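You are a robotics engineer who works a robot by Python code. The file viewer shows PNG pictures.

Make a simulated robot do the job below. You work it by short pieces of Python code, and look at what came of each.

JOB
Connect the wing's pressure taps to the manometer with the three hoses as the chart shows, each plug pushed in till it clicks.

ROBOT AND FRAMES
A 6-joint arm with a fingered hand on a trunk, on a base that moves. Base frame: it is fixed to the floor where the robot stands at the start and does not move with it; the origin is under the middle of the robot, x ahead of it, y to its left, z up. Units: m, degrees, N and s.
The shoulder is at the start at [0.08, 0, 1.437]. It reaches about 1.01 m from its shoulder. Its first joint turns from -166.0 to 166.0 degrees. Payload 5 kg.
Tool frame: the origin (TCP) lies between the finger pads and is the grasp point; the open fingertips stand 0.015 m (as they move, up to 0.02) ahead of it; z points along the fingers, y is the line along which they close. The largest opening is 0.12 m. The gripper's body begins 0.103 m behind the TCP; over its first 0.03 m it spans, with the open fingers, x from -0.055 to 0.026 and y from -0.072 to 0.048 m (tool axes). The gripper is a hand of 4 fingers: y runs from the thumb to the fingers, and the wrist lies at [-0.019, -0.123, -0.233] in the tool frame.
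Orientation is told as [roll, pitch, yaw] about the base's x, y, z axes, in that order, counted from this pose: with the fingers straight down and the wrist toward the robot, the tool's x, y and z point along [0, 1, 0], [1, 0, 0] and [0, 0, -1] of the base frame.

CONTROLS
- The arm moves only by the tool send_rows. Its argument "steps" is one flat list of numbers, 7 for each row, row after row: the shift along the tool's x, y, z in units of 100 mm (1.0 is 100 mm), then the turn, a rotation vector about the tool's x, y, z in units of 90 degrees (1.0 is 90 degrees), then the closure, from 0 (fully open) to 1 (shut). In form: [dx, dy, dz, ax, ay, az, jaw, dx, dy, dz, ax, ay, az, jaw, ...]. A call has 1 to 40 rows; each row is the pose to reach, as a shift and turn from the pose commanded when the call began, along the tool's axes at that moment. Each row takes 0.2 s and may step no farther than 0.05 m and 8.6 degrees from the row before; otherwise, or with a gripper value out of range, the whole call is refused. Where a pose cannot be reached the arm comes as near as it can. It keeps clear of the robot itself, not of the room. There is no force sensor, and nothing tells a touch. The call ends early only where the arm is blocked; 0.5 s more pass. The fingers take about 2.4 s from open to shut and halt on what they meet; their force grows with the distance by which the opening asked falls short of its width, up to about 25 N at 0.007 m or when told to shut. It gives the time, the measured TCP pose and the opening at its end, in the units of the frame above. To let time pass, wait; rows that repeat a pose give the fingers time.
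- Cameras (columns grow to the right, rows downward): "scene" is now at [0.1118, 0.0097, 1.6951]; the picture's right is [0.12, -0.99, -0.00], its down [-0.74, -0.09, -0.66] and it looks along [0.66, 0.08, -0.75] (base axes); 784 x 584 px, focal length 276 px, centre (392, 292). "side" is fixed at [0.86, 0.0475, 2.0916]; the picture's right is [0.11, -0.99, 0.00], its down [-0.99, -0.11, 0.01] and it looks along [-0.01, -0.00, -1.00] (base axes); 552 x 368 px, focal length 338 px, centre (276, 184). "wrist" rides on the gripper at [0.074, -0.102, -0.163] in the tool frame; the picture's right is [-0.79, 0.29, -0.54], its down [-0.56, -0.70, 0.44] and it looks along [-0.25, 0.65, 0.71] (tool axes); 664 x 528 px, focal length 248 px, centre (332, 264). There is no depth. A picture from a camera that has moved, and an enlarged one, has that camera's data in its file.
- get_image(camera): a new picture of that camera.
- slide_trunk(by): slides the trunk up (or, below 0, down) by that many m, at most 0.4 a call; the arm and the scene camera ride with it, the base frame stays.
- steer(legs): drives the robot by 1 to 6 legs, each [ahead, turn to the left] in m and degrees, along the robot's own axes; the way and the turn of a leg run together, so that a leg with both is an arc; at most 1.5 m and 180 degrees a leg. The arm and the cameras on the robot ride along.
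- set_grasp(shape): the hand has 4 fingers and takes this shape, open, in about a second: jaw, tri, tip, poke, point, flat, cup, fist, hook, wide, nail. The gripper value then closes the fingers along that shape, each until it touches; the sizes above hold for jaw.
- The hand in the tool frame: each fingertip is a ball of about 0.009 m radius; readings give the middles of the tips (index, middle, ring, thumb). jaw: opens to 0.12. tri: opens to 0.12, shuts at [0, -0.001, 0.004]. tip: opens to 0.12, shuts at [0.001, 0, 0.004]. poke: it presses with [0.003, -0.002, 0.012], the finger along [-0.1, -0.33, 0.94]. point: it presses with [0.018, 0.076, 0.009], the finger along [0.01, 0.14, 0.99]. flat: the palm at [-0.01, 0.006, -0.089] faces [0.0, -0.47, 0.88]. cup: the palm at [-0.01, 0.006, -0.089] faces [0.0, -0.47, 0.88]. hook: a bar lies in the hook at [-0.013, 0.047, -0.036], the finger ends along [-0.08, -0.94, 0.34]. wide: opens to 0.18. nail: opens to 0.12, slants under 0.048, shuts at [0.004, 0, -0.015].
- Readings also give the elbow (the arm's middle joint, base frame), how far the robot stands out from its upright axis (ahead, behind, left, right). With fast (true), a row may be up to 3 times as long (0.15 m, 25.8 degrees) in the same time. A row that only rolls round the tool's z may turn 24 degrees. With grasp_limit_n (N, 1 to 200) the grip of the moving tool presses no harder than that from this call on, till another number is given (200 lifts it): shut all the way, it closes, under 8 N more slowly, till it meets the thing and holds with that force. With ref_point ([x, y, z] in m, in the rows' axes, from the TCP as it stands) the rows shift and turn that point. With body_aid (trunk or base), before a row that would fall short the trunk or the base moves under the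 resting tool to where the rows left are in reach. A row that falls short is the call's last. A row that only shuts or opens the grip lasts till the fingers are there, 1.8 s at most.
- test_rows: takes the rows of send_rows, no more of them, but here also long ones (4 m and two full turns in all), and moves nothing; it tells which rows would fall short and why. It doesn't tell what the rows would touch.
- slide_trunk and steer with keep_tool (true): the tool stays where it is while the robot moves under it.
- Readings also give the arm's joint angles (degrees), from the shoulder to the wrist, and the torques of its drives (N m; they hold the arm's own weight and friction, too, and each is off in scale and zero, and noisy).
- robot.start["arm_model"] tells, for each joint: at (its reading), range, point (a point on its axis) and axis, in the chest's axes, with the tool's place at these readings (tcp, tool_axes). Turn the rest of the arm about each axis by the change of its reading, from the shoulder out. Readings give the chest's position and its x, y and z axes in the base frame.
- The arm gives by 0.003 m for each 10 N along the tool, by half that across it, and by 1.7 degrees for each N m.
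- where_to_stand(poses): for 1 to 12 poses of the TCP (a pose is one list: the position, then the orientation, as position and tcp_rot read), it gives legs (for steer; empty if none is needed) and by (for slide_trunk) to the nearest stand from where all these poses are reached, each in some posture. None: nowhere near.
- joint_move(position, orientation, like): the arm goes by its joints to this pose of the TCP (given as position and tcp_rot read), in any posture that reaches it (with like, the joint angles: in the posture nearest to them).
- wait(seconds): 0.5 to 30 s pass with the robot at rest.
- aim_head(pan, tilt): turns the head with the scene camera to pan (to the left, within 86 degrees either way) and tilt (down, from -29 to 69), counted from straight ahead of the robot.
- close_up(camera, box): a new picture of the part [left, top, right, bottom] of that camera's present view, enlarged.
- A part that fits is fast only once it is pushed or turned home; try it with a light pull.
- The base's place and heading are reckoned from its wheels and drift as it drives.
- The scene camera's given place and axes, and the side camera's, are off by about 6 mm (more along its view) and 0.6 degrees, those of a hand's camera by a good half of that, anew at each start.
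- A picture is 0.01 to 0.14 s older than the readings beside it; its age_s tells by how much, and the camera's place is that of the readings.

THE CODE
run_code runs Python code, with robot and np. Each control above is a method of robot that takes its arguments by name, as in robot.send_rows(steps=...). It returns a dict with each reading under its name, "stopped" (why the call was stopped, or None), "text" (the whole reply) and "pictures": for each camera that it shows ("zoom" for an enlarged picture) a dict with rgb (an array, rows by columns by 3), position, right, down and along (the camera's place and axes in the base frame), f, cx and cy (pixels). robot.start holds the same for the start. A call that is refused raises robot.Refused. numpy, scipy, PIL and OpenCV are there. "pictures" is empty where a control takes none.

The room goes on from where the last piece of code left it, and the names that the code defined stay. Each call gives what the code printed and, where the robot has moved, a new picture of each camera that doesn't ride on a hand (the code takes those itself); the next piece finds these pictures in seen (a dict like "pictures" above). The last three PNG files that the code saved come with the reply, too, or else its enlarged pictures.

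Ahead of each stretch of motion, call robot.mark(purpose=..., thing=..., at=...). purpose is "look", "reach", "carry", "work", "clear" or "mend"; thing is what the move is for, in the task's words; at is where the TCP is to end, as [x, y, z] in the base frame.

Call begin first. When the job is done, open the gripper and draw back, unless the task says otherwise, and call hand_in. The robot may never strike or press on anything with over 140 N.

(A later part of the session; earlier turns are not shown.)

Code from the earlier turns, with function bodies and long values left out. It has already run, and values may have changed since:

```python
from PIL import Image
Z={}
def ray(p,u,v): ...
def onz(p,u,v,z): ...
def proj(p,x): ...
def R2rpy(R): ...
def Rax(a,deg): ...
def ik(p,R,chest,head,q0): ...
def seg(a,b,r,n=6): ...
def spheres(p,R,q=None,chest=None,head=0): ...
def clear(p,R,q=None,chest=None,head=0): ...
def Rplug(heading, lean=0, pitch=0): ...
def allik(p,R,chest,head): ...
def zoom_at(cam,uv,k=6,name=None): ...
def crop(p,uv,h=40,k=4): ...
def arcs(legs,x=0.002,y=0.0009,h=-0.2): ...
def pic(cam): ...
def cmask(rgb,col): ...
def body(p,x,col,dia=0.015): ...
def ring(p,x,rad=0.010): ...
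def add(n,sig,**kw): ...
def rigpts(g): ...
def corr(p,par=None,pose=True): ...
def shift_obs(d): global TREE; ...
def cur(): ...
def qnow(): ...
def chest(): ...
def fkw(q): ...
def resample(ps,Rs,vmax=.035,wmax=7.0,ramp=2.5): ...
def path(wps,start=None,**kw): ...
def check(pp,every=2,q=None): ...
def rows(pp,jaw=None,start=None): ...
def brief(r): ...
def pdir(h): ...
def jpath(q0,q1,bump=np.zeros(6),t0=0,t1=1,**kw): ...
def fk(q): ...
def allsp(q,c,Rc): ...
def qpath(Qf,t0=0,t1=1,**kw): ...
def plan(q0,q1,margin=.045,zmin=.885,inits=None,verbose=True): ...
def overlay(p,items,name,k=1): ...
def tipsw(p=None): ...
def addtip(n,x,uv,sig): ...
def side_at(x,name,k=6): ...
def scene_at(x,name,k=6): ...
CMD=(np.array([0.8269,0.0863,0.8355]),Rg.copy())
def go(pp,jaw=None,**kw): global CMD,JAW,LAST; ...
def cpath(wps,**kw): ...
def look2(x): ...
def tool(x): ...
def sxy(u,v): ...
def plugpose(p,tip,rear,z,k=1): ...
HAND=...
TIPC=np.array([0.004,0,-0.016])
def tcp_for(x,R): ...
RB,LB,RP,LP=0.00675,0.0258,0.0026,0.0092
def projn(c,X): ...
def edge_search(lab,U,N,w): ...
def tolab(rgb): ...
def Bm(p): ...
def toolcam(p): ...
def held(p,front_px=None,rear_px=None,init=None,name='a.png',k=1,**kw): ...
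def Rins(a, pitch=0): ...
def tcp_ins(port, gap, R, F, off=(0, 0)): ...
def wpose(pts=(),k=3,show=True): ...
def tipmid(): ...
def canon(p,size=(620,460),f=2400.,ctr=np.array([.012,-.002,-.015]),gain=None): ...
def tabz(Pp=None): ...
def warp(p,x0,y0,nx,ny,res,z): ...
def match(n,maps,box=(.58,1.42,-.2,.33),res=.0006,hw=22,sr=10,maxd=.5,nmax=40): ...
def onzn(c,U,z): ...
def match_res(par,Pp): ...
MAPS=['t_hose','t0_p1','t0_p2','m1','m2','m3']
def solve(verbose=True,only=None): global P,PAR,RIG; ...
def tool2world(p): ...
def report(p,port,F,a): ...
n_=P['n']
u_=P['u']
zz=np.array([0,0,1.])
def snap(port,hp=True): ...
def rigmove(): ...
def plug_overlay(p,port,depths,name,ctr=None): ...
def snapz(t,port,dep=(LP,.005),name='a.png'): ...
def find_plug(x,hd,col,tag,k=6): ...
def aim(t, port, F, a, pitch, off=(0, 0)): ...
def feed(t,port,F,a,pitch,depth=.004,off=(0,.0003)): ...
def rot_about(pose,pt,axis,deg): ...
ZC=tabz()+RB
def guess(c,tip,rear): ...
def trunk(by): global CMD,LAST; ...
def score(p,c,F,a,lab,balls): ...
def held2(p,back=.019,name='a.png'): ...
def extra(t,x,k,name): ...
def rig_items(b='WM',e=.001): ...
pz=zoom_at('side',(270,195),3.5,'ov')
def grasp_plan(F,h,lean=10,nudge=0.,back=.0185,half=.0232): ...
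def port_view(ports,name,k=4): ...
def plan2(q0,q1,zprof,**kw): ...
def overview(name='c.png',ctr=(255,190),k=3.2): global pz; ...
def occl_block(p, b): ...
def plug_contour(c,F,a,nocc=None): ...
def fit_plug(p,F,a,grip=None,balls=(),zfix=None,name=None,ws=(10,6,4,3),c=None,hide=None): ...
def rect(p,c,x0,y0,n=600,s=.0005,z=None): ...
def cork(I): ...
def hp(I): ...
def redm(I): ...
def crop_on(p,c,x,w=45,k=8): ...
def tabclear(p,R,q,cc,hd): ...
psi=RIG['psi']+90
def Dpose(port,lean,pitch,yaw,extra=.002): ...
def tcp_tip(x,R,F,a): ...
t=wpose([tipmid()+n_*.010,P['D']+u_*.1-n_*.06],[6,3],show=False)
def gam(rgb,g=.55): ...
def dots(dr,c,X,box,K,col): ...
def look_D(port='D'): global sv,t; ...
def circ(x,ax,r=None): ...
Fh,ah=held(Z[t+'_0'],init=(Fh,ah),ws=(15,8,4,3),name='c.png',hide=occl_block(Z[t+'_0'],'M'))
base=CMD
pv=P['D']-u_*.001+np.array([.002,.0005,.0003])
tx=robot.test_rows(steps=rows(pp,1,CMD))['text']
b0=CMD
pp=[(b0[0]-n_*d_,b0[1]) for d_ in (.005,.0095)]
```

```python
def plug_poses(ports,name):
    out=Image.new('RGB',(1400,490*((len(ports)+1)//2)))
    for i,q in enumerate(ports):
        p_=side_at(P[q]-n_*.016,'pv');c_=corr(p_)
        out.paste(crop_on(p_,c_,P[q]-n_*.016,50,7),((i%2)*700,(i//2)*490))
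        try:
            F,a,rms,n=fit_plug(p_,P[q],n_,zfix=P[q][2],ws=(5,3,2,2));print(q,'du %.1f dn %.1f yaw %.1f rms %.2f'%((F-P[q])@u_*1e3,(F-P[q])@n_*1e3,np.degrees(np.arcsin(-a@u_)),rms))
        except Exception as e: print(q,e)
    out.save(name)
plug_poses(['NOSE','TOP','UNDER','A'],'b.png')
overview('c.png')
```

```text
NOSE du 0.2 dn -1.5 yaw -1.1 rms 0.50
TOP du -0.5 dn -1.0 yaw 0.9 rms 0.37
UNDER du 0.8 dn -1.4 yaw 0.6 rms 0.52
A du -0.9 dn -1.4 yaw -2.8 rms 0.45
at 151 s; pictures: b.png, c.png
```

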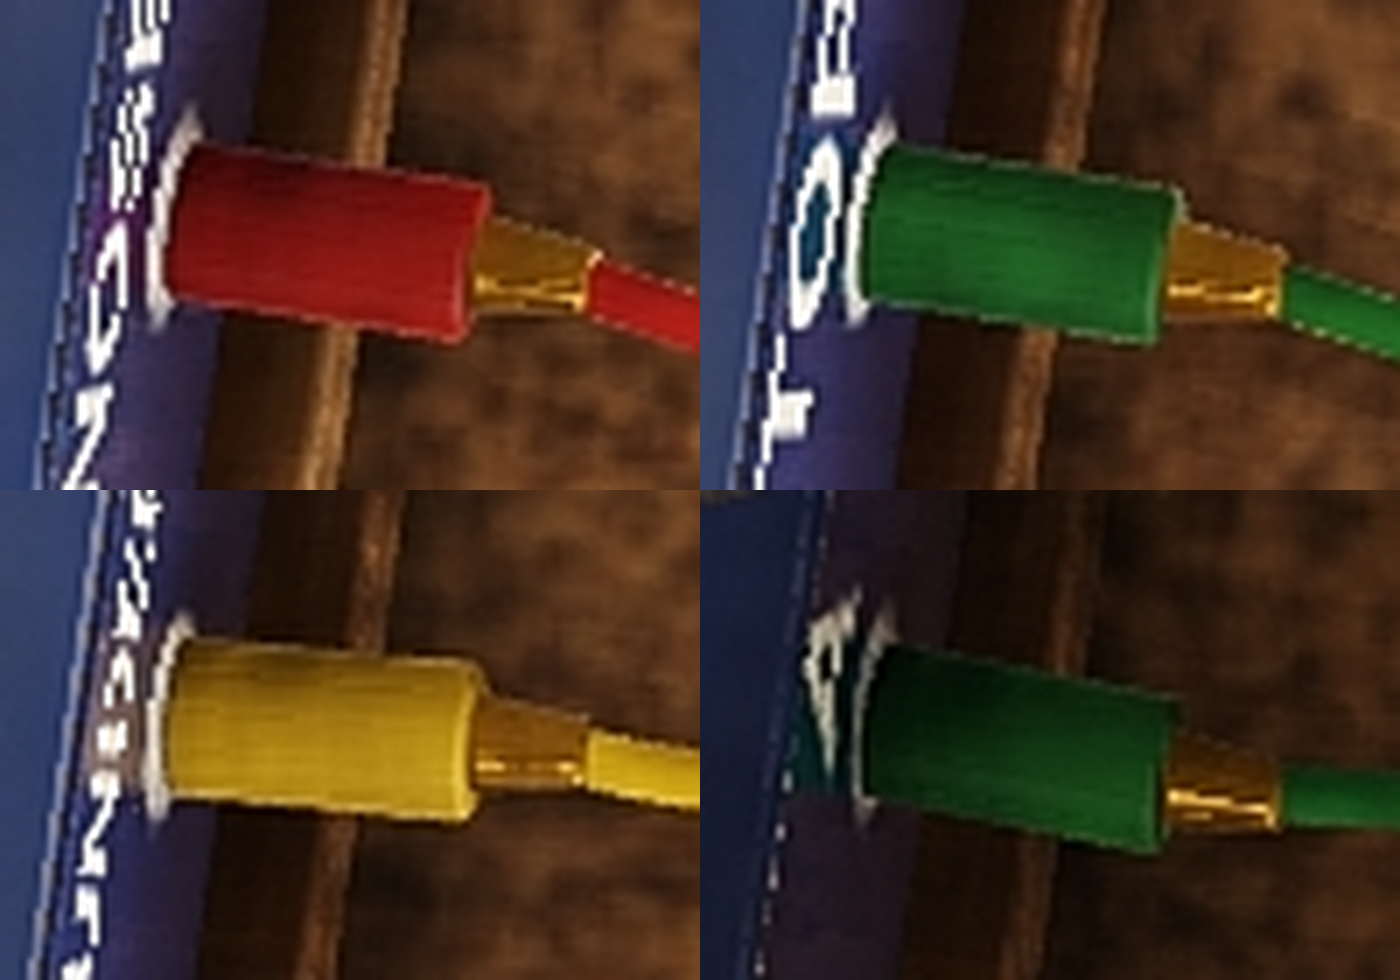

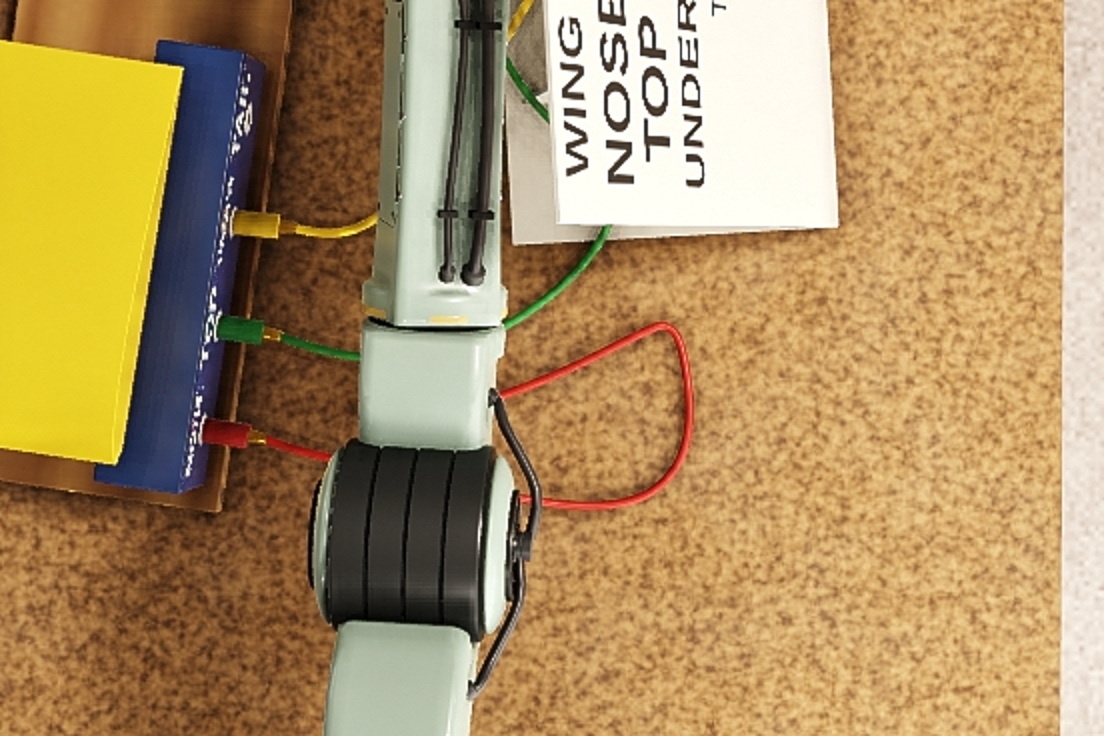

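```python
b0=CMD
wpa=[(b0[0]+zz*.024-n_*.003,Rplug(psi+1,17,22)),(np.array([1.24,.257,.91]),Rplug(86,8,21)),(np.array([1.203,.247,.925]),Rplug(84,2,20))]
ppa=cpath(wpa,vmax=.028);q=check(ppa,1);cc,hd=chest();print(tabclear(*ppa[-1],q,cc,hd))
robot.mark(purpose='clear',thing='yellow plug in D',at=[float(x) for x in ppa[-1][0]])
r=go([b0],jaw=.82)
r=go(ppa,jaw=.82)
robot.mark(purpose='reach',thing='second plug of the red hose',at=[.78,.2,.812])
r=robot.slide_trunk(by=.29,keep_tool=True);LAST=r;brief(r);print((cur()[0]-CMD[0])*1e3)
plug_poses(['UNDER','D'],'b.png')
overview('c.png',ctr=(235,135),k=2.6)
Image.fromarray(pic('wrist')['rgb']).resize((996,792),Image.BICUBIC).save('a.png')
```

```text
0 [1.267 0.273 0.859] [ 19. -22.  -2.] [  2.  64.  36.  18. -40.   1.]  c:0.004(wrist) m:0.05(hand15) b:0.009(hand15)
1 [1.267 0.272 0.874] [ 18. -22.  -1.] [  2.  64.  38.  15. -42.   2.]  c:-0.002(wrist) m:0.049(hand12) b:0.008(hand12)
2 [1.26  0.265 0.894] [ 13. -22.  -2.] [  1.  63.  45.   6. -49.   8.]  c:-0.005(wrist) m:0.054(hand0) b:0.014(hand0)
3 [1.242 0.258 0.909] [  8. -21.  -4.] [ -1.  61.  54.  -2. -56.  12.]  c:0.002(wrist) m:0.062(hand0) b:0.026(hand0)
4 [1.221 0.251 0.919] [  5. -20.  -5.] [ -2.  59.  61.  -8. -63.  13.]  c:0.018(wrist) m:0.07(hand0) b:0.037(hand0)
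5 [1.208 0.248 0.924] [  3. -20.  -6.] [ -3.  57.  66. -10. -67.  13.]  c:0.028(wrist) w:0.077(upper) m:0.074(hand0) b:0.042(hand0)
6 [1.203 0.247 0.925] [  2. -20.  -6.] [ -3.  57.  67. -11. -68.  13.]  c:0.032(wrist) w:0.076(upper) m:0.076(hand0) b:0.044(hand0)
0.05286825656699906
t 152.9 stopped None pos [1.2646, 0.2742, 0.8529] rot [20.0, -21.9, -1.5] gap 0.022 tips [0.0042, 0.0207, -0.0148] [0.0026, -0.0209, -0.0165] 
 q [2.2, 63.7, 0.0, 35.6, 19.0, -39.5, -0.3] tq [1.52, 36.76, -0.8, 8.69, 0.63, 2.49, 0.46] chest [0.2673, 0.135, 1.1344]
 meas-cmd mm [-2.7  0.4 -1.5] deg [0.1  0.23 0.17]
t 154.6 stopped None pos [1.2013, 0.2468, 0.9237] rot [2.4, -20.1, -6.1] gap 0.022 tips [0.0042, 0.0207, -0.0148] [0.0026, -0.0209, -0.0165] 
 q [-3.0, 56.6, 0.0, 67.3, -11.0, -67.7, 13.5] tq [1.13, 35.09, -0.45, 7.13, -0.21, 2.49, 0.52] chest [0.2673, 0.1351, 1.1344]
 meas-cmd mm [-1.7 -0.2 -1.3] deg [ 0.36 -0.14  0.04]
t 159.4 stopped None pos [1.2003, 0.2474, 0.9233] rot [2.2, -19.8, -6.1] gap 0.022 tips [0.0042, 0.0207, -0.0148] [0.0026, -0.0209, -0.0165] 
 q [-3.0, 49.3, 0.0, 32.7, -22.5, -27.5, 29.4] tq [1.37, 33.37, -1.01, 8.23, -0.07, 2.19, 0.51] chest [0.2661, 0.1354, 1.4204]
[-2.7  0.4 -1.7]
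UNDER du -0.6 dn -2.1 yaw 6.5 rms 0.23
D du -0.9 dn 2.0 yaw -1.7 rms 0.67
at 159 s; pictures: scene, side, b.png, c.png, a.png
```

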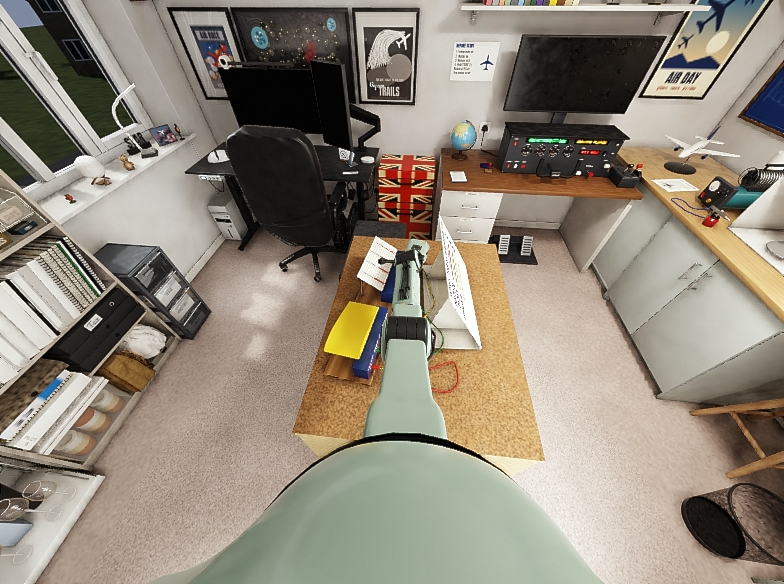

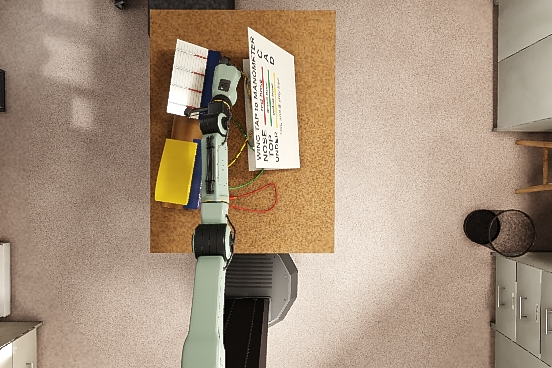

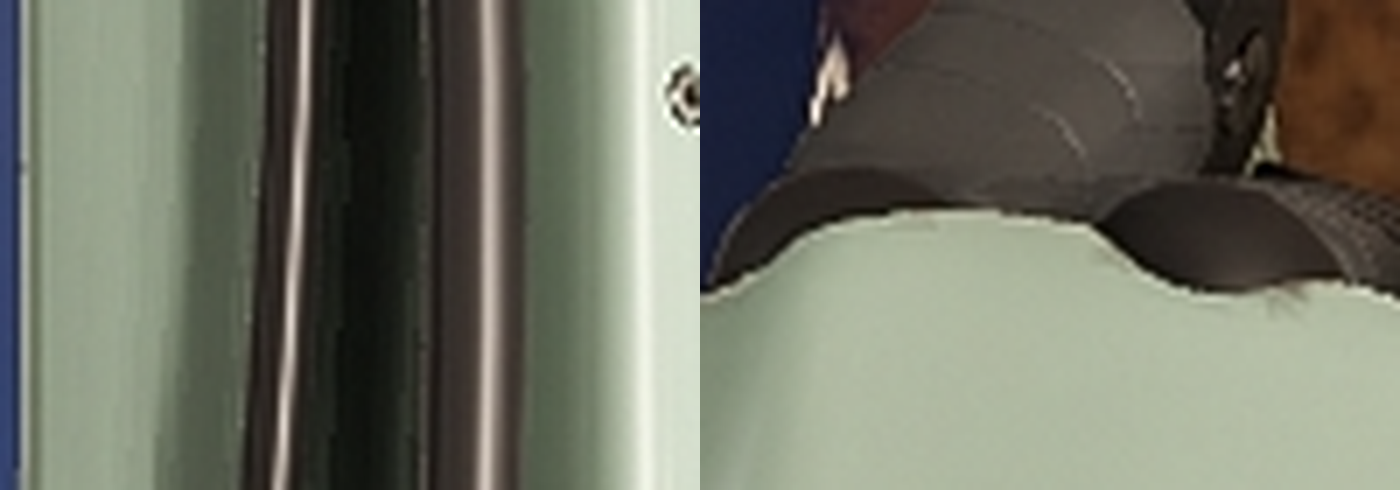

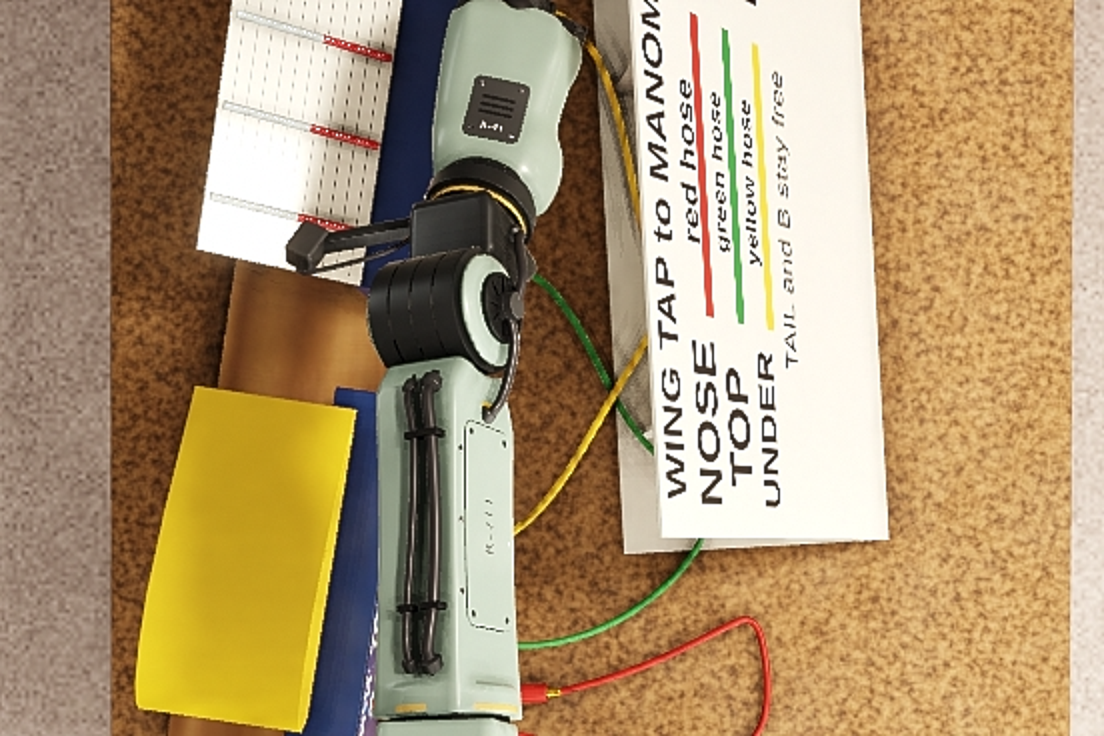

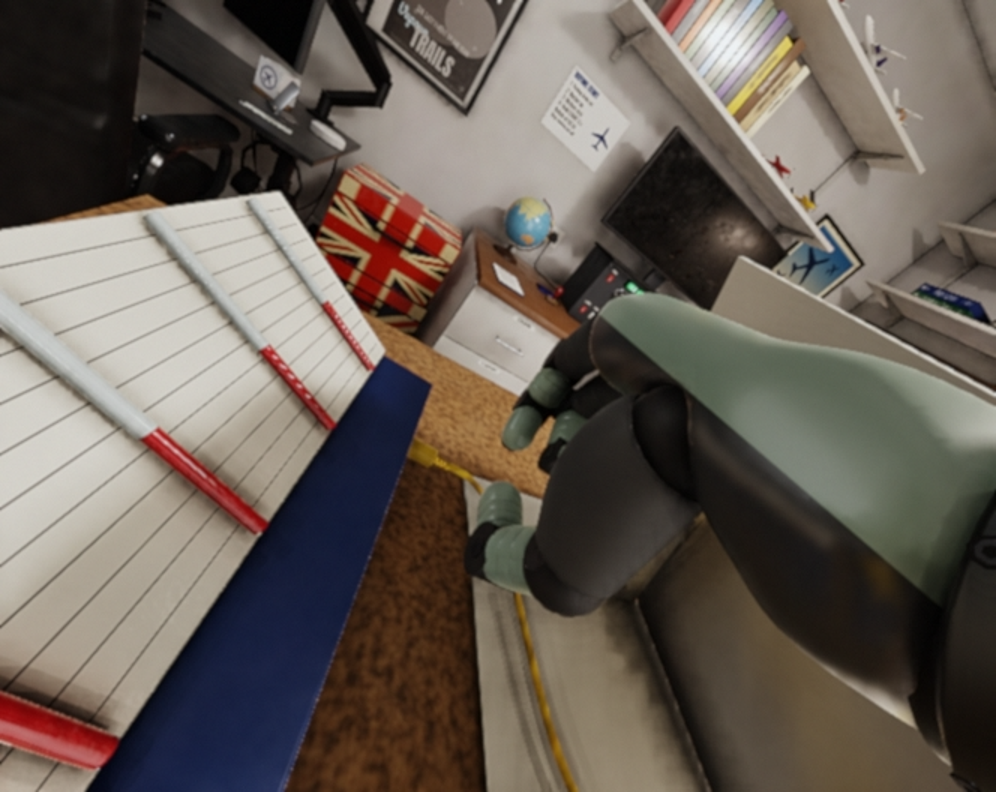

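```python
c=corr(pz);rear=onz(c,546/2,693/2,ZC);print(rear)
pz0=zoom_at('side',(255,190),3.2,'ov0');pz0['ep']=1;pz0['pose']='t';c_=corr(pz0)
x,h=guess(c_,(359/2,418/2),(418/2,416/2));print(x,h,onz(c_,418/2,416/2,ZC))
hr=h;Fr=onz(c_,418/2,416/2,ZC)+pdir(hr)*LB;gr=Fr-.019*pdir(hr);gr[2]=0
Rr_=Rplug(hr,10,0)
wpb=[(np.array([1.06,.24,.92]),Rplug(83,3,13)),(np.array([.91,.225,.905]),Rplug(86,6,6)),(np.array([.81,.207,.878]),Rplug(93,9,1)),(tcp_for(gr+zz*.868,Rr_)+[.002,.001,0],Rr_)]
ppb=cpath(wpb,vmax=.04);q=check(ppb,2);cc,hd=chest()
Rg=Rr_;pg=tcp_for(gr+zz*.828,Rg);q=check([(pg,Rg)],1,q);print(tabclear(pg,Rg,q,cc,hd))
print(robot.test_rows(steps=rows(ppb+[(pg,Rg)],.82,CMD))['text'])
```

```text
[0.7816 0.1895 0.8283]
[0.7794 0.2058 0.8283] 98.25911113373071 [0.7819 0.1886 0.8283]
0 [1.195 0.247 0.925] [  2. -20.  -6.] [ -3.  48.  37. -21. -30.  28.]  c:0.035(wrist) m:0.076(hand0) b:0.044(hand0)
2 [1.136 0.244 0.924] [  2. -17.  -6.] [ -3.  36.  61. -15. -44.  21.]  c:0.04(wrist) b:0.048(hand0)
4 [1.06 0.24 0.92] [  3. -13.  -7.] [ -4.  25.  80. -12. -56.  19.]  c:0.046(wrist) b:0.053(hand0)
6 [0.984 0.234 0.914] [ 4. -9. -6.] [ -3.  16.  94.  -7. -64.  15.]  c:0.054(wrist) b:0.059(hand0)
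8 [0.908 0.225 0.905] [ 6. -6. -4.] [ -1.   7. 106.  -2. -70.  12.]  c:0.067(hand35) b:0.068(hand0)
10 [0.834 0.213 0.888] [ 8. -2.  1.] [  3.  -1. 114.   6. -73.   5.]  b:0.079(hand12)
12 [0.787 0.198 0.857] [10. -0.  7.] [  9.  -7. 115.  15. -73.  -7.] 
13 [0.783 0.195 0.852] [10.  0.  8.] [ 10.  -7. 115.  16. -73.  -9.] 
0 [0.781 0.194 0.812] [10.  0.  8.] [ 10.  -8. 109.  17. -66. -11.] 
0.1493480283675909
every row is in reach
fingertips at the last pose, as now bent (base frame): [[0.8, 0.198, 0.825], [0.778, 0.173, 0.864], [0.777, 0.149, 0.87], [0.759, 0.191, 0.827]]
at 159 s; pictures: scene, side, 450_zoom.png
```

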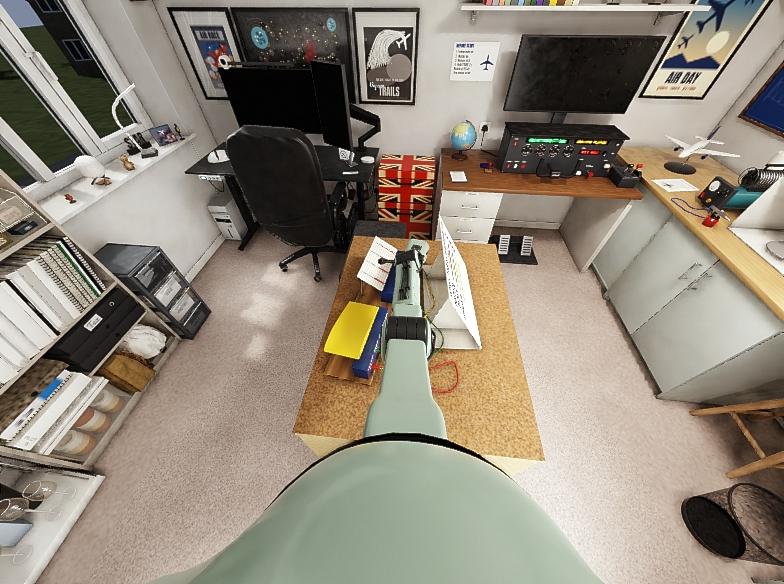

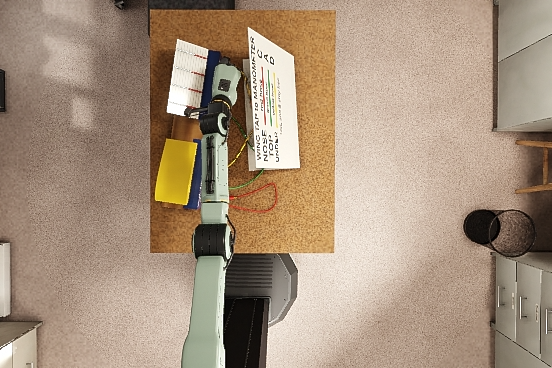

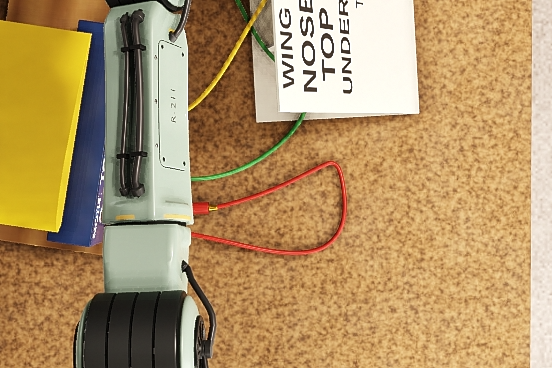

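```python
r=go(ppb,jaw=.83)
t=wpose([gr+zz*ZC+pdir(hr)*.008],[3],show=False)
match(t,MAPS);solve(only=['pose_'+t])
p=Z[t+'_0'];pos,R=tool2world(p);print('tool-cmd',(pos-CMD[0])*1e3)
F,a,rms,n=fit_plug(p,Fr,pdir(hr),zfix=ZC,ws=(10,5,3),name='c.png');print(F,np.degrees(np.arctan2(a[1],a[0])),rms,n)
m=pos+R@(p['tips'][0]+p['tips'][3])/2;print('tipmid',m,'behind front',(F-m)@a,'lateral',(m-F)@np.cross(zz,a))
Image.fromarray(p['rgb']).resize((996,792),Image.BICUBIC).save('a.png')
plug_poses(['UNDER','D','TOP','A'],'b.png')
```

```text
t 162.7 stopped None pos [0.7825, 0.196, 0.8494] rot [9.9, -0.2, 8.1] gap 0.0225 tips [0.0029, 0.0197, -0.0157] [0.0027, -0.0196, -0.0158] 
 q [9.4, -7.3, 0.0, 114.6, 16.1, -72.4, -9.0] tq [1.35, 11.65, -0.65, 7.71, 0.58, 1.68, 0.6] chest [0.2659, 0.1354, 1.4204]
 meas-cmd mm [-0.6  0.8 -2.1] deg [-0.07 -0.21 -0.16]
w63
w63 82 ncc 0.85 mean [ 0.54 -0.08] sd [0.43 0.26]
tool-cmd [-0.6424  0.1456 -1.3395]
[0.7787 0.2137 0.8283] 95.30505836118823 0.726732232632008 72
tipmid [0.7824 0.1954 0.8662] behind front 0.02240009773165862 lateral -0.0019858918803915752
UNDER du 0.9 dn -1.8 yaw 0.5 rms 0.56
D du -0.8 dn -1.1 yaw -2.6 rms 0.50
TOP du -0.0 dn -1.5 yaw -1.1 rms 0.47
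A du -1.0 dn -0.9 yaw -2.1 rms 0.43
at 163 s; pictures: scene, side, c.png, a.png, b.png
```

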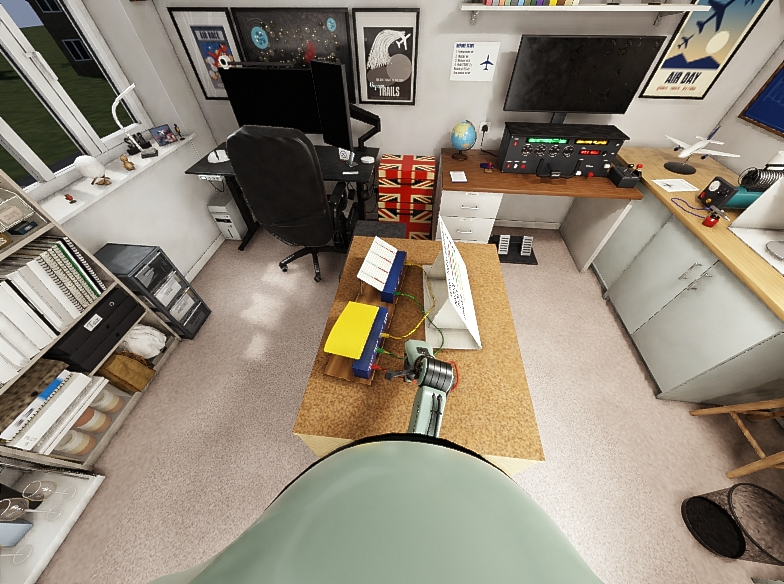

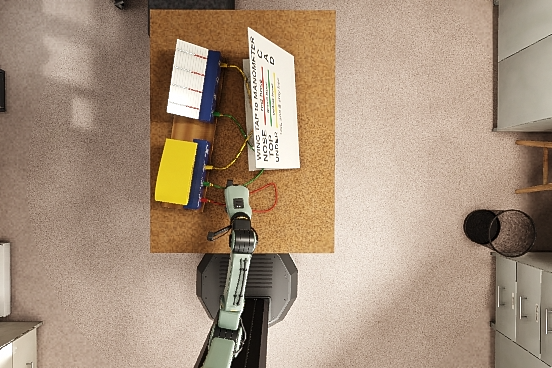

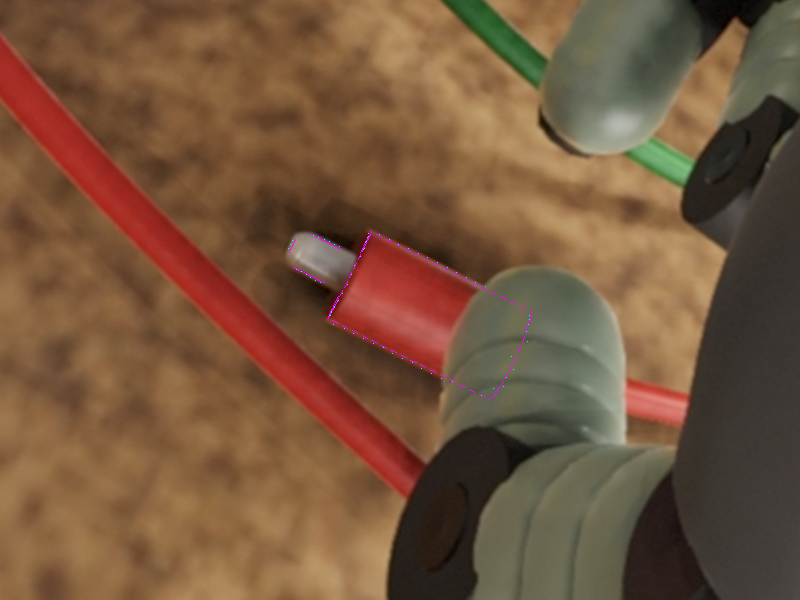

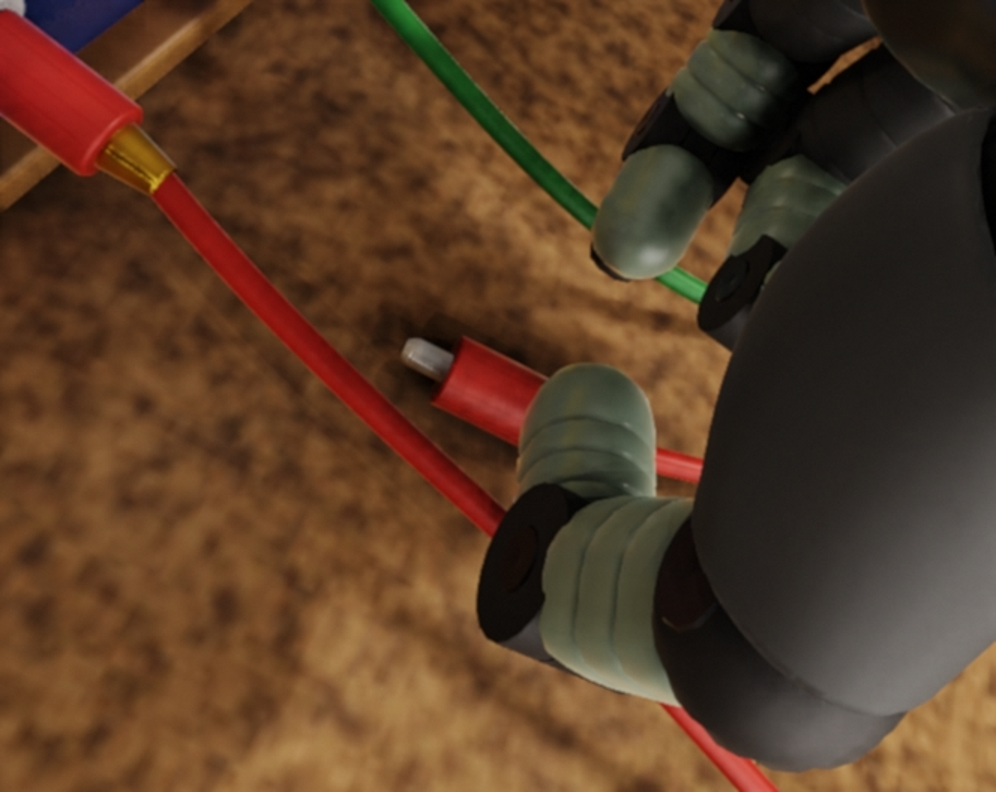

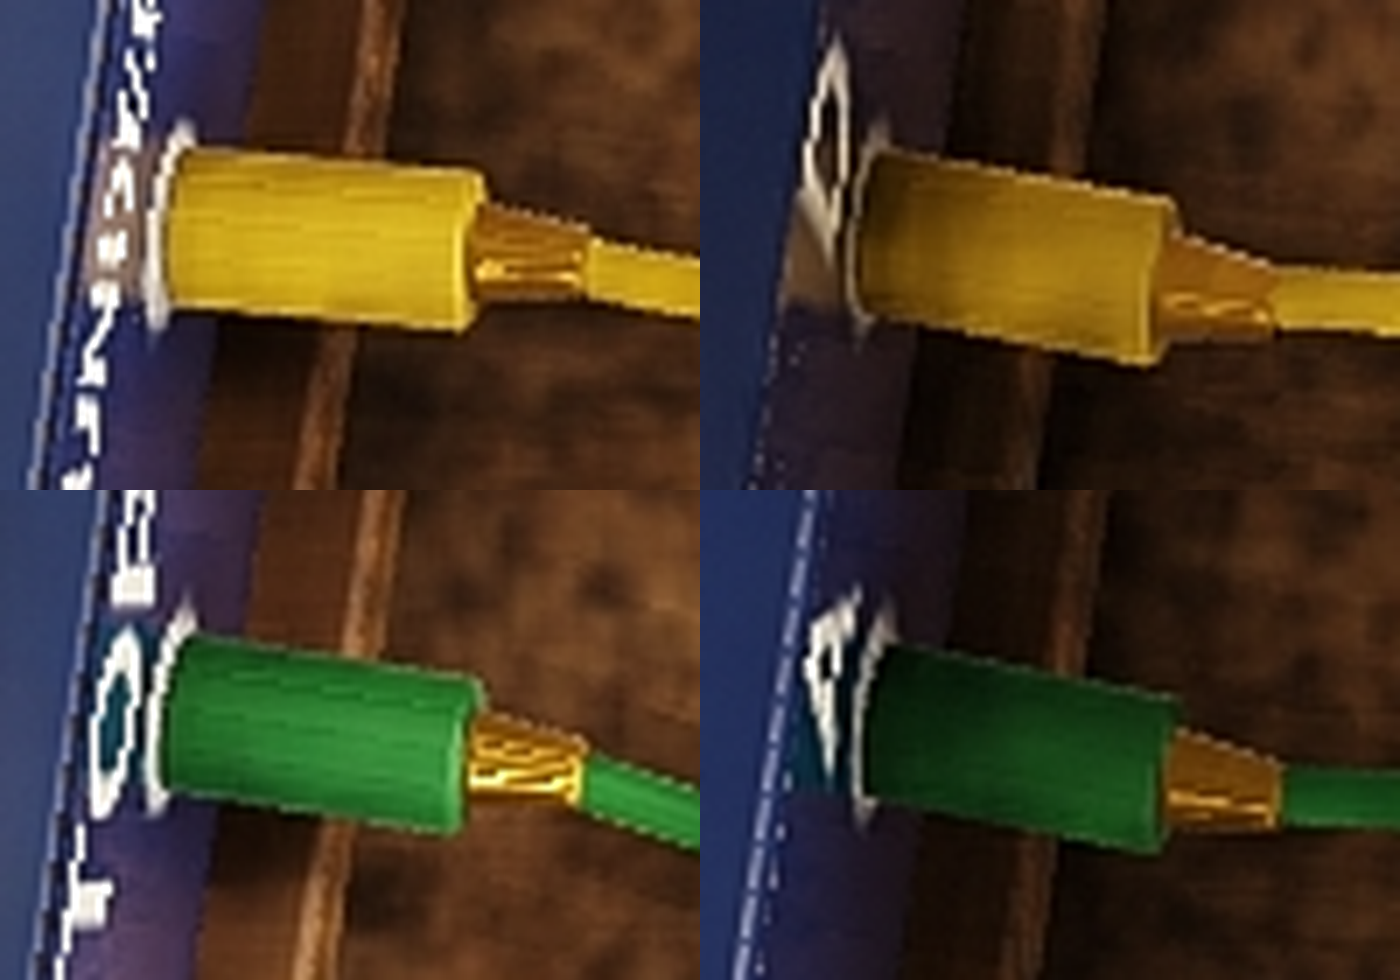

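```python
def centre_rows(p,cols,rng,col):
    I=p['rgb'].astype(float);out=[]
    for j in cols:
        s=I[rng[0]:rng[1],j];m=((s[:,0]>90)&(s[:,1]<.45*s[:,0])&(s[:,2]>.55*s[:,1])) if col=='r' else ((s[:,1]>s[:,0]+15)&(s[:,1]>s[:,2]+10))
        if m.any(): out.append((j+.5,np.where(m)[0].mean()+rng[0]+.5))
    return np.array(out)
cs=corr(pz0);cw=corr(Z[t+'_0'])
def tri(sidepts,wpts):
    k=np.polyfit(sidepts[:,0],sidepts[:,1],2)
    for uv in wpts:
        o,d=ray(cw,uv[0]/1.5,uv[1]/1.5);best=min(((abs(np.polyval(k,(w:=proj(cs,x:=o+d*(z-o[2])/d[2]))[0])-w[1]),z,x,w) for z in np.arange(.822,.865,.0005)),key=lambda e:e[0])
        print(best[2].round(4),best[3].round(0),'lateral %.1f along %.1f'%((best[2]-F)@np.cross(zz,a)*1e3,(best[2]-F)@a*1e3))
tri(centre_rows(pz0,range(194,250,3),(225,260),'r'),[(420,450),(490,518),(690,725)])
tri(centre_rows(pz0,range(194,240,3),(160,190),'g'),[(585,212),(685,284)])
```

```text
[0.7513 0.2127 0.8535] [183. 233.] lateral 27.3 along -1.1
[0.7498 0.1971 0.8505] [196. 236.] lateral 30.2 along -16.1
[0.7437 0.1502 0.8415] [237. 245.] lateral 40.5 along -61.0
[0.8147 0.2086 0.8465] [193. 179.] lateral -35.1 along -10.2
[0.8203 0.1818 0.8385] [217. 176.] lateral -38.2 along -36.5
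at 163 s; pictures: none, as the robot has not moved
```

```python
hr=95.5;Rg=Rplug(hr,10,0);tipc=CMD[0]+CMD[1]@TIPC
tg=tipc+(F-a*.0190-m);tg[2]=.8288
pp=[(tcp_for(np.r_[(tipc*.3+tg*.7)[:2],.857],Rg),Rplug(96.5,10,0)),(tcp_for(np.r_[tg[:2],.842],Rg),Rg),(tcp_for(np.r_[tg[:2],.8325],Rg),Rg),(tcp_for(tg,Rg),Rg)]
robot.mark(purpose='reach',thing='second plug of the red hose',at=[float(x) for x in pp[-1][0]])
r=go(pp+[pp[-1]],jaw=[.845,.845,.845,.845,1],grasp_limit_n=6)
b0=CMD;pp=[(b0[0]+zz*.004,Rg),(b0[0]+zz*.012,Rg)]
robot.mark(purpose='carry',thing='red plug to C',at=[float(x) for x in P['C']-n_*.045])
r=go(pp,jaw=1)
t=wpose([tipmid()+pdir(hr)*.01],[6],show=False)
Fh,ah=held2(Z[t+'_0'],.019)
```

```text
t 165.1 stopped None pos [0.7816, 0.1947, 0.813] rot [10.0, -0.2, 5.5] gap 0.0092 tips [0.0044, 0.0131, -0.0152] [0.0044, -0.015, -0.0174] 
 q [8.8, -8.7, 0.0, 109.6, 14.8, -65.3, -7.5] tq [2.78, 7.67, -1.06, 4.81, -0.28, 0.53, 0.36] chest [0.2658, 0.1363, 1.4211]
 meas-cmd mm [0.5 0.  0.7] deg [ 0.02 -0.2   0.  ]
t 166.0 stopped None pos [0.7806, 0.1936, 0.8236] rot [10.0, -0.1, 5.5] gap 0.0079 tips [0.0043, 0.0124, -0.0143] [0.0026, -0.0153, -0.0166] 
 q [8.9, -8.6, 0.0, 111.4, 14.6, -67.3, -7.1] tq [1.78, 10.61, -1.04, 7.59, 0.7, 1.53, 0.51] chest [0.2662, 0.1361, 1.4211]
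 meas-cmd mm [-0.5 -1.1 -0.7] deg [ 0.01 -0.1  -0.  ]
w64
scores [np.float64(2.36), np.float64(2.36), np.float64(2.35), np.float64(2.35), np.float64(2.35), np.float64(2.26), np.float64(2.21), np.float64(2.2)]
F [ 0.0221 -0.0024 -0.0125] axis [ 0.9856 -0.0935  0.1408] lean 8.1 yaw -5.4 rms 0.46 51 mid [ 0.0034 -0.0004 -0.0155] grip behind front 0.019 off [ 0.0001  0.0002 -0.0002]
at 166 s; pictures: scene, side, a.png
```

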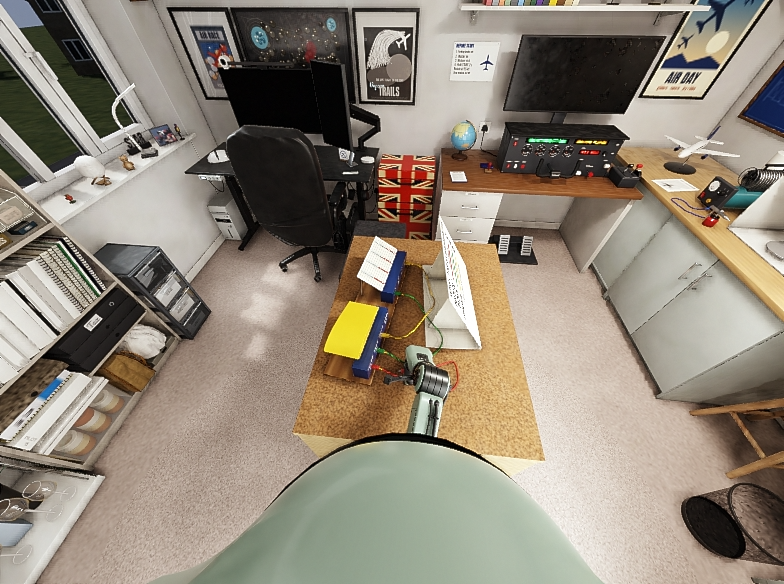

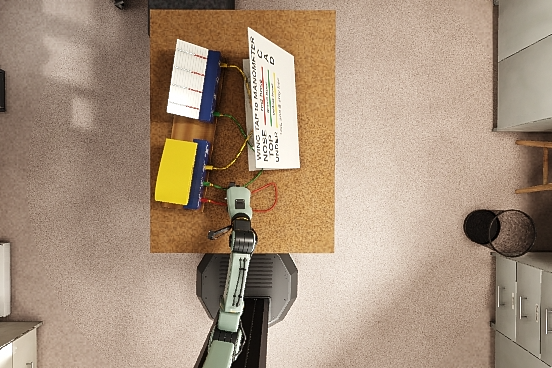

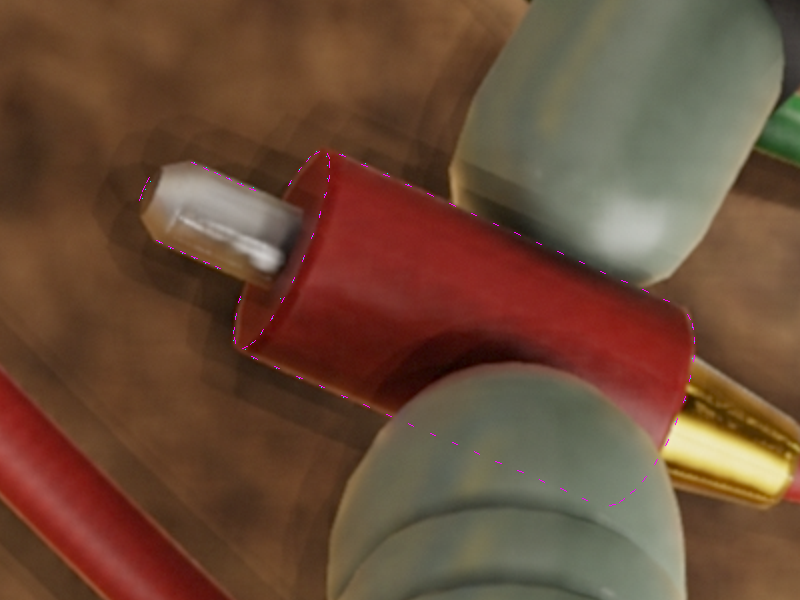

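```python
c0,hd=chest()
Dpts=np.array([P['D']-u_*.001-n_*k for k in np.arange(0,.026,.003)])
def dclear(p,R):
    return min(np.linalg.norm(Dpts-(p+R@c_),axis=1).min()-r_-.00675 for c_,r_ in HAND)
for pitch in (4,7,10,13):
  for cz in (1.16,1.20,1.24,1.28):
    s=''
    for lean,yaw in ((0,4),(7,4),(7,-5)):
        p,R=Dpose('C',lean,pitch,yaw);cc=np.array([c0[0],c0[1],cz])
        q0,e=ik(p+n_*.005,R,cc,hd,np.array([-5,64,29,-24,-36,34.]));cl=clear(p,R,q0,cc,hd)
        s+=' | J4 %2.0f%s b %.3f(%s) c %.3f D %.3f'%(q0[2],'!' if e>5e-4 else ' ',cl['blocks'][0],cl['blocks'][1][4:],cl['chart'][0],dclear(p,R))
    R=Rplug(80,5,pitch);p=np.array([1.13,.24,.91]);q0,e=ik(p,R,cc,hd,np.array([-5,50,50,-20,-46,28.]))
    print(pitch,cz,s,' tab@1.13 %.3f'%tabclear(p,R,q0,cc,hd))
for pitch in (4,8):
    R=Rplug(80,5,pitch);p=np.array([1.13,.24,.91]);print(ik(p,R,c0,hd,np.array([-5,50,50,-20,-46,28.])))
```

```text
4 1.16  | J4 35  b 0.002(18) c 0.026 D 0.002 | J4 36  b 0.005(18) c 0.004 D 0.001 | J4 39  b 0.004(6) c 0.023 D 0.002  tab@1.13 0.063
4 1.2  | J4 30  b 0.002(18) c 0.026 D 0.002 | J4 31  b 0.005(18) c 0.004 D 0.001 | J4 35  b 0.004(6) c 0.023 D 0.002  tab@1.13 0.084
4 1.24  | J4 18  b 0.002(18) c 0.026 D 0.002 | J4 21  b 0.005(18) c 0.004 D 0.001 | J4 27  b 0.004(6) c 0.023 D 0.002  tab@1.13 0.107
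4 1.28  | J4 12! b 0.002(18) c 0.026 D 0.002 | J4 12! b 0.005(18) c 0.004 D 0.001 | J4 12! b 0.004(6) c 0.023 D 0.002  tab@1.13 0.134
7 1.16  | J4 42  b 0.001(18) c 0.029 D 0.003 | J4 42  b 0.005(18) c 0.008 D 0.003 | J4 44  b 0.003(6) c 0.028 D 0.003  tab@1.13 0.050
7 1.2  | J4 37  b 0.001(18) c 0.029 D 0.003 | J4 38  b 0.005(18) c 0.008 D 0.003 | J4 41  b 0.003(6) c 0.028 D 0.003  tab@1.13 0.071
7 1.24  | J4 30  b 0.001(18) c 0.029 D 0.003 | J4 31  b 0.005(18) c 0.008 D 0.003 | J4 34  b 0.003(6) c 0.028 D 0.003  tab@1.13 0.096
7 1.28  | J4 12! b 0.001(18) c 0.029 D 0.003 | J4 12  b 0.005(18) c 0.009 D 0.003 | J4 23  b 0.003(6) c 0.028 D 0.003  tab@1.13 0.123
10 1.16  | J4 47  b 0.002(18) c 0.033 D 0.005 | J4 47  b 0.005(18) c 0.013 D 0.005 | J4 49  b 0.002(6) c 0.034 D 0.005  tab@1.13 0.038
10 1.2  | J4 43  b 0.002(18) c 0.033 D 0.005 | J4 43  b 0.005(18) c 0.013 D 0.005 | J4 45  b 0.002(6) c 0.034 D 0.005  tab@1.13 0.060
10 1.24  | J4 37  b 0.002(18) c 0.033 D 0.005 | J4 37  b 0.005(18) c 0.013 D 0.005 | J4 40  b 0.002(6) c 0.034 D 0.005  tab@1.13 0.084
10 1.28  | J4 27  b 0.002(18) c 0.033 D 0.005 | J4 28  b 0.005(18) c 0.014 D 0.005 | J4 31  b 0.002(6) c 0.033 D 0.005  tab@1.13 0.112
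13 1.16  | J4 51  b 0.003(18) c 0.037 D 0.007 | J4 51  b 0.006(18) c 0.019 D 0.007 | J4 52  b 0.002(6) c 0.040 D 0.007  tab@1.13 0.026
13 1.2  | J4 47  b 0.003(18) c 0.037 D 0.007 | J4 47  b 0.006(18) c 0.019 D 0.007 | J4 49  b 0.002(6) c 0.040 D 0.007  tab@1.13 0.049
13 1.24  | J4 42  b 0.003(18) c 0.037 D 0.007 | J4 42  b 0.006(18) c 0.019 D 0.007 | J4 44  b 0.002(6) c 0.039 D 0.007  tab@1.13 0.074
13 1.28  | J4 34  b 0.003(18) c 0.037 D 0.007 | J4 34  b 0.006(18) c 0.019 D 0.007 | J4 36  b 0.002(6) c 0.039 D 0.007  tab@1.13 0.102
(array([ -1.9806,  42.6056,  51.1005,  -9.1679, -53.3509,  21.5361]), np.float64(1.0072201344590227e-08))
(array([ -2.3863,  39.628 ,  54.9521, -11.0434, -50.5101,  22.5899]), np.float64(3.982721518057325e-13))
at 166 s; pictures: none, as the robot has not moved
```

```python
wpc=[(np.array([.787,.198,.862]),Rplug(93,9,0)),(np.array([.84,.212,.895]),Rplug(86,7,1)),(np.array([.96,.23,.905]),Rplug(80,5,3)),(np.array([1.05,.237,.905]),Rplug(78,4,5))]
ppc=cpath(wpc,vmax=.03);q=check(ppc,2)
r=go(ppc,jaw=1)
t=wpose([tipmid()+n_*.01],[6],show=False)
overview('c.png',ctr=(245,165),k=3)
pc_=scene_at(np.array([.88,.17,.85]),'sc_x',4);Image.fromarray(pc_['rgb']).resize((1176,876),Image.BICUBIC).save('b.png')
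Fh,ah=held2(Z[t+'_0'],.019)
```

```text
0 [0.781 0.195 0.83 ] [10.  0.  5.] [  9.  -8. 112.  14. -68.  -6.] 
2 [0.792 0.2   0.87 ] [ 9. -0.  2.] [  6.  -6. 117.   8. -74.   1.] 
4 [0.839 0.212 0.895] [ 7. -1. -4.] [  1.   0. 115.   0. -76.  11.] 
6 [0.893 0.221 0.902] [ 6. -2. -7.] [ -2.   7. 107.  -4. -75.  15.]  c:0.068(hand34) b:0.07(hand0)
8 [0.947 0.229 0.905] [ 5. -3. -9.] [ -3.  14.  98.  -7. -73.  19.]  c:0.059(hand28) b:0.061(hand0)
10 [1.002 0.234 0.905] [  5.  -4. -11.] [ -4.  21.  87. -10. -68.  21.]  c:0.048(wrist) w:0.076(hand3) b:0.054(hand0)
12 [1.044 0.237 0.905] [  4.  -5. -12.] [ -4.  27.  77. -12. -64.  23.]  c:0.048(wrist) w:0.079(hand3) b:0.053(hand0)
13 [1.05  0.237 0.905] [  4.  -5. -12.] [ -4.  28.  76. -12. -64.  24.]  c:0.048(wrist) b:0.051(hand0)
t 169.2 stopped None pos [1.049, 0.2368, 0.902] rot [4.0, -5.0, -12.1] gap 0.0076 tips [0.0049, 0.0117, -0.0151] [0.0026, -0.0153, -0.0166] 
 q [-3.8, 27.7, 0.0, 76.1, -12.1, -63.5, 23.6] tq [1.95, 26.21, -0.74, 8.19, -0.16, 2.07, 0.65] chest [0.2663, 0.136, 1.4211]
 meas-cmd mm [-1.  -0.2 -3. ] deg [ 0.  -0.  -0.1]
w65
scores [np.float64(2.71), np.float64(2.71), np.float64(2.71), np.float64(2.71), np.float64(2.71), np.float64(2.65), np.float64(2.42), np.float64(1.93)]
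F [ 0.0226 -0.0002 -0.0127] axis [ 0.9993  0.0307 -0.0205] lean -1.2 yaw 1.8 rms 0.42 50 mid [ 0.0037 -0.0008 -0.0158] grip behind front 0.0188 off [-0.0001 -0.     -0.0035]
at 169 s; pictures: scene, side, c.png, b.png, a.png
```

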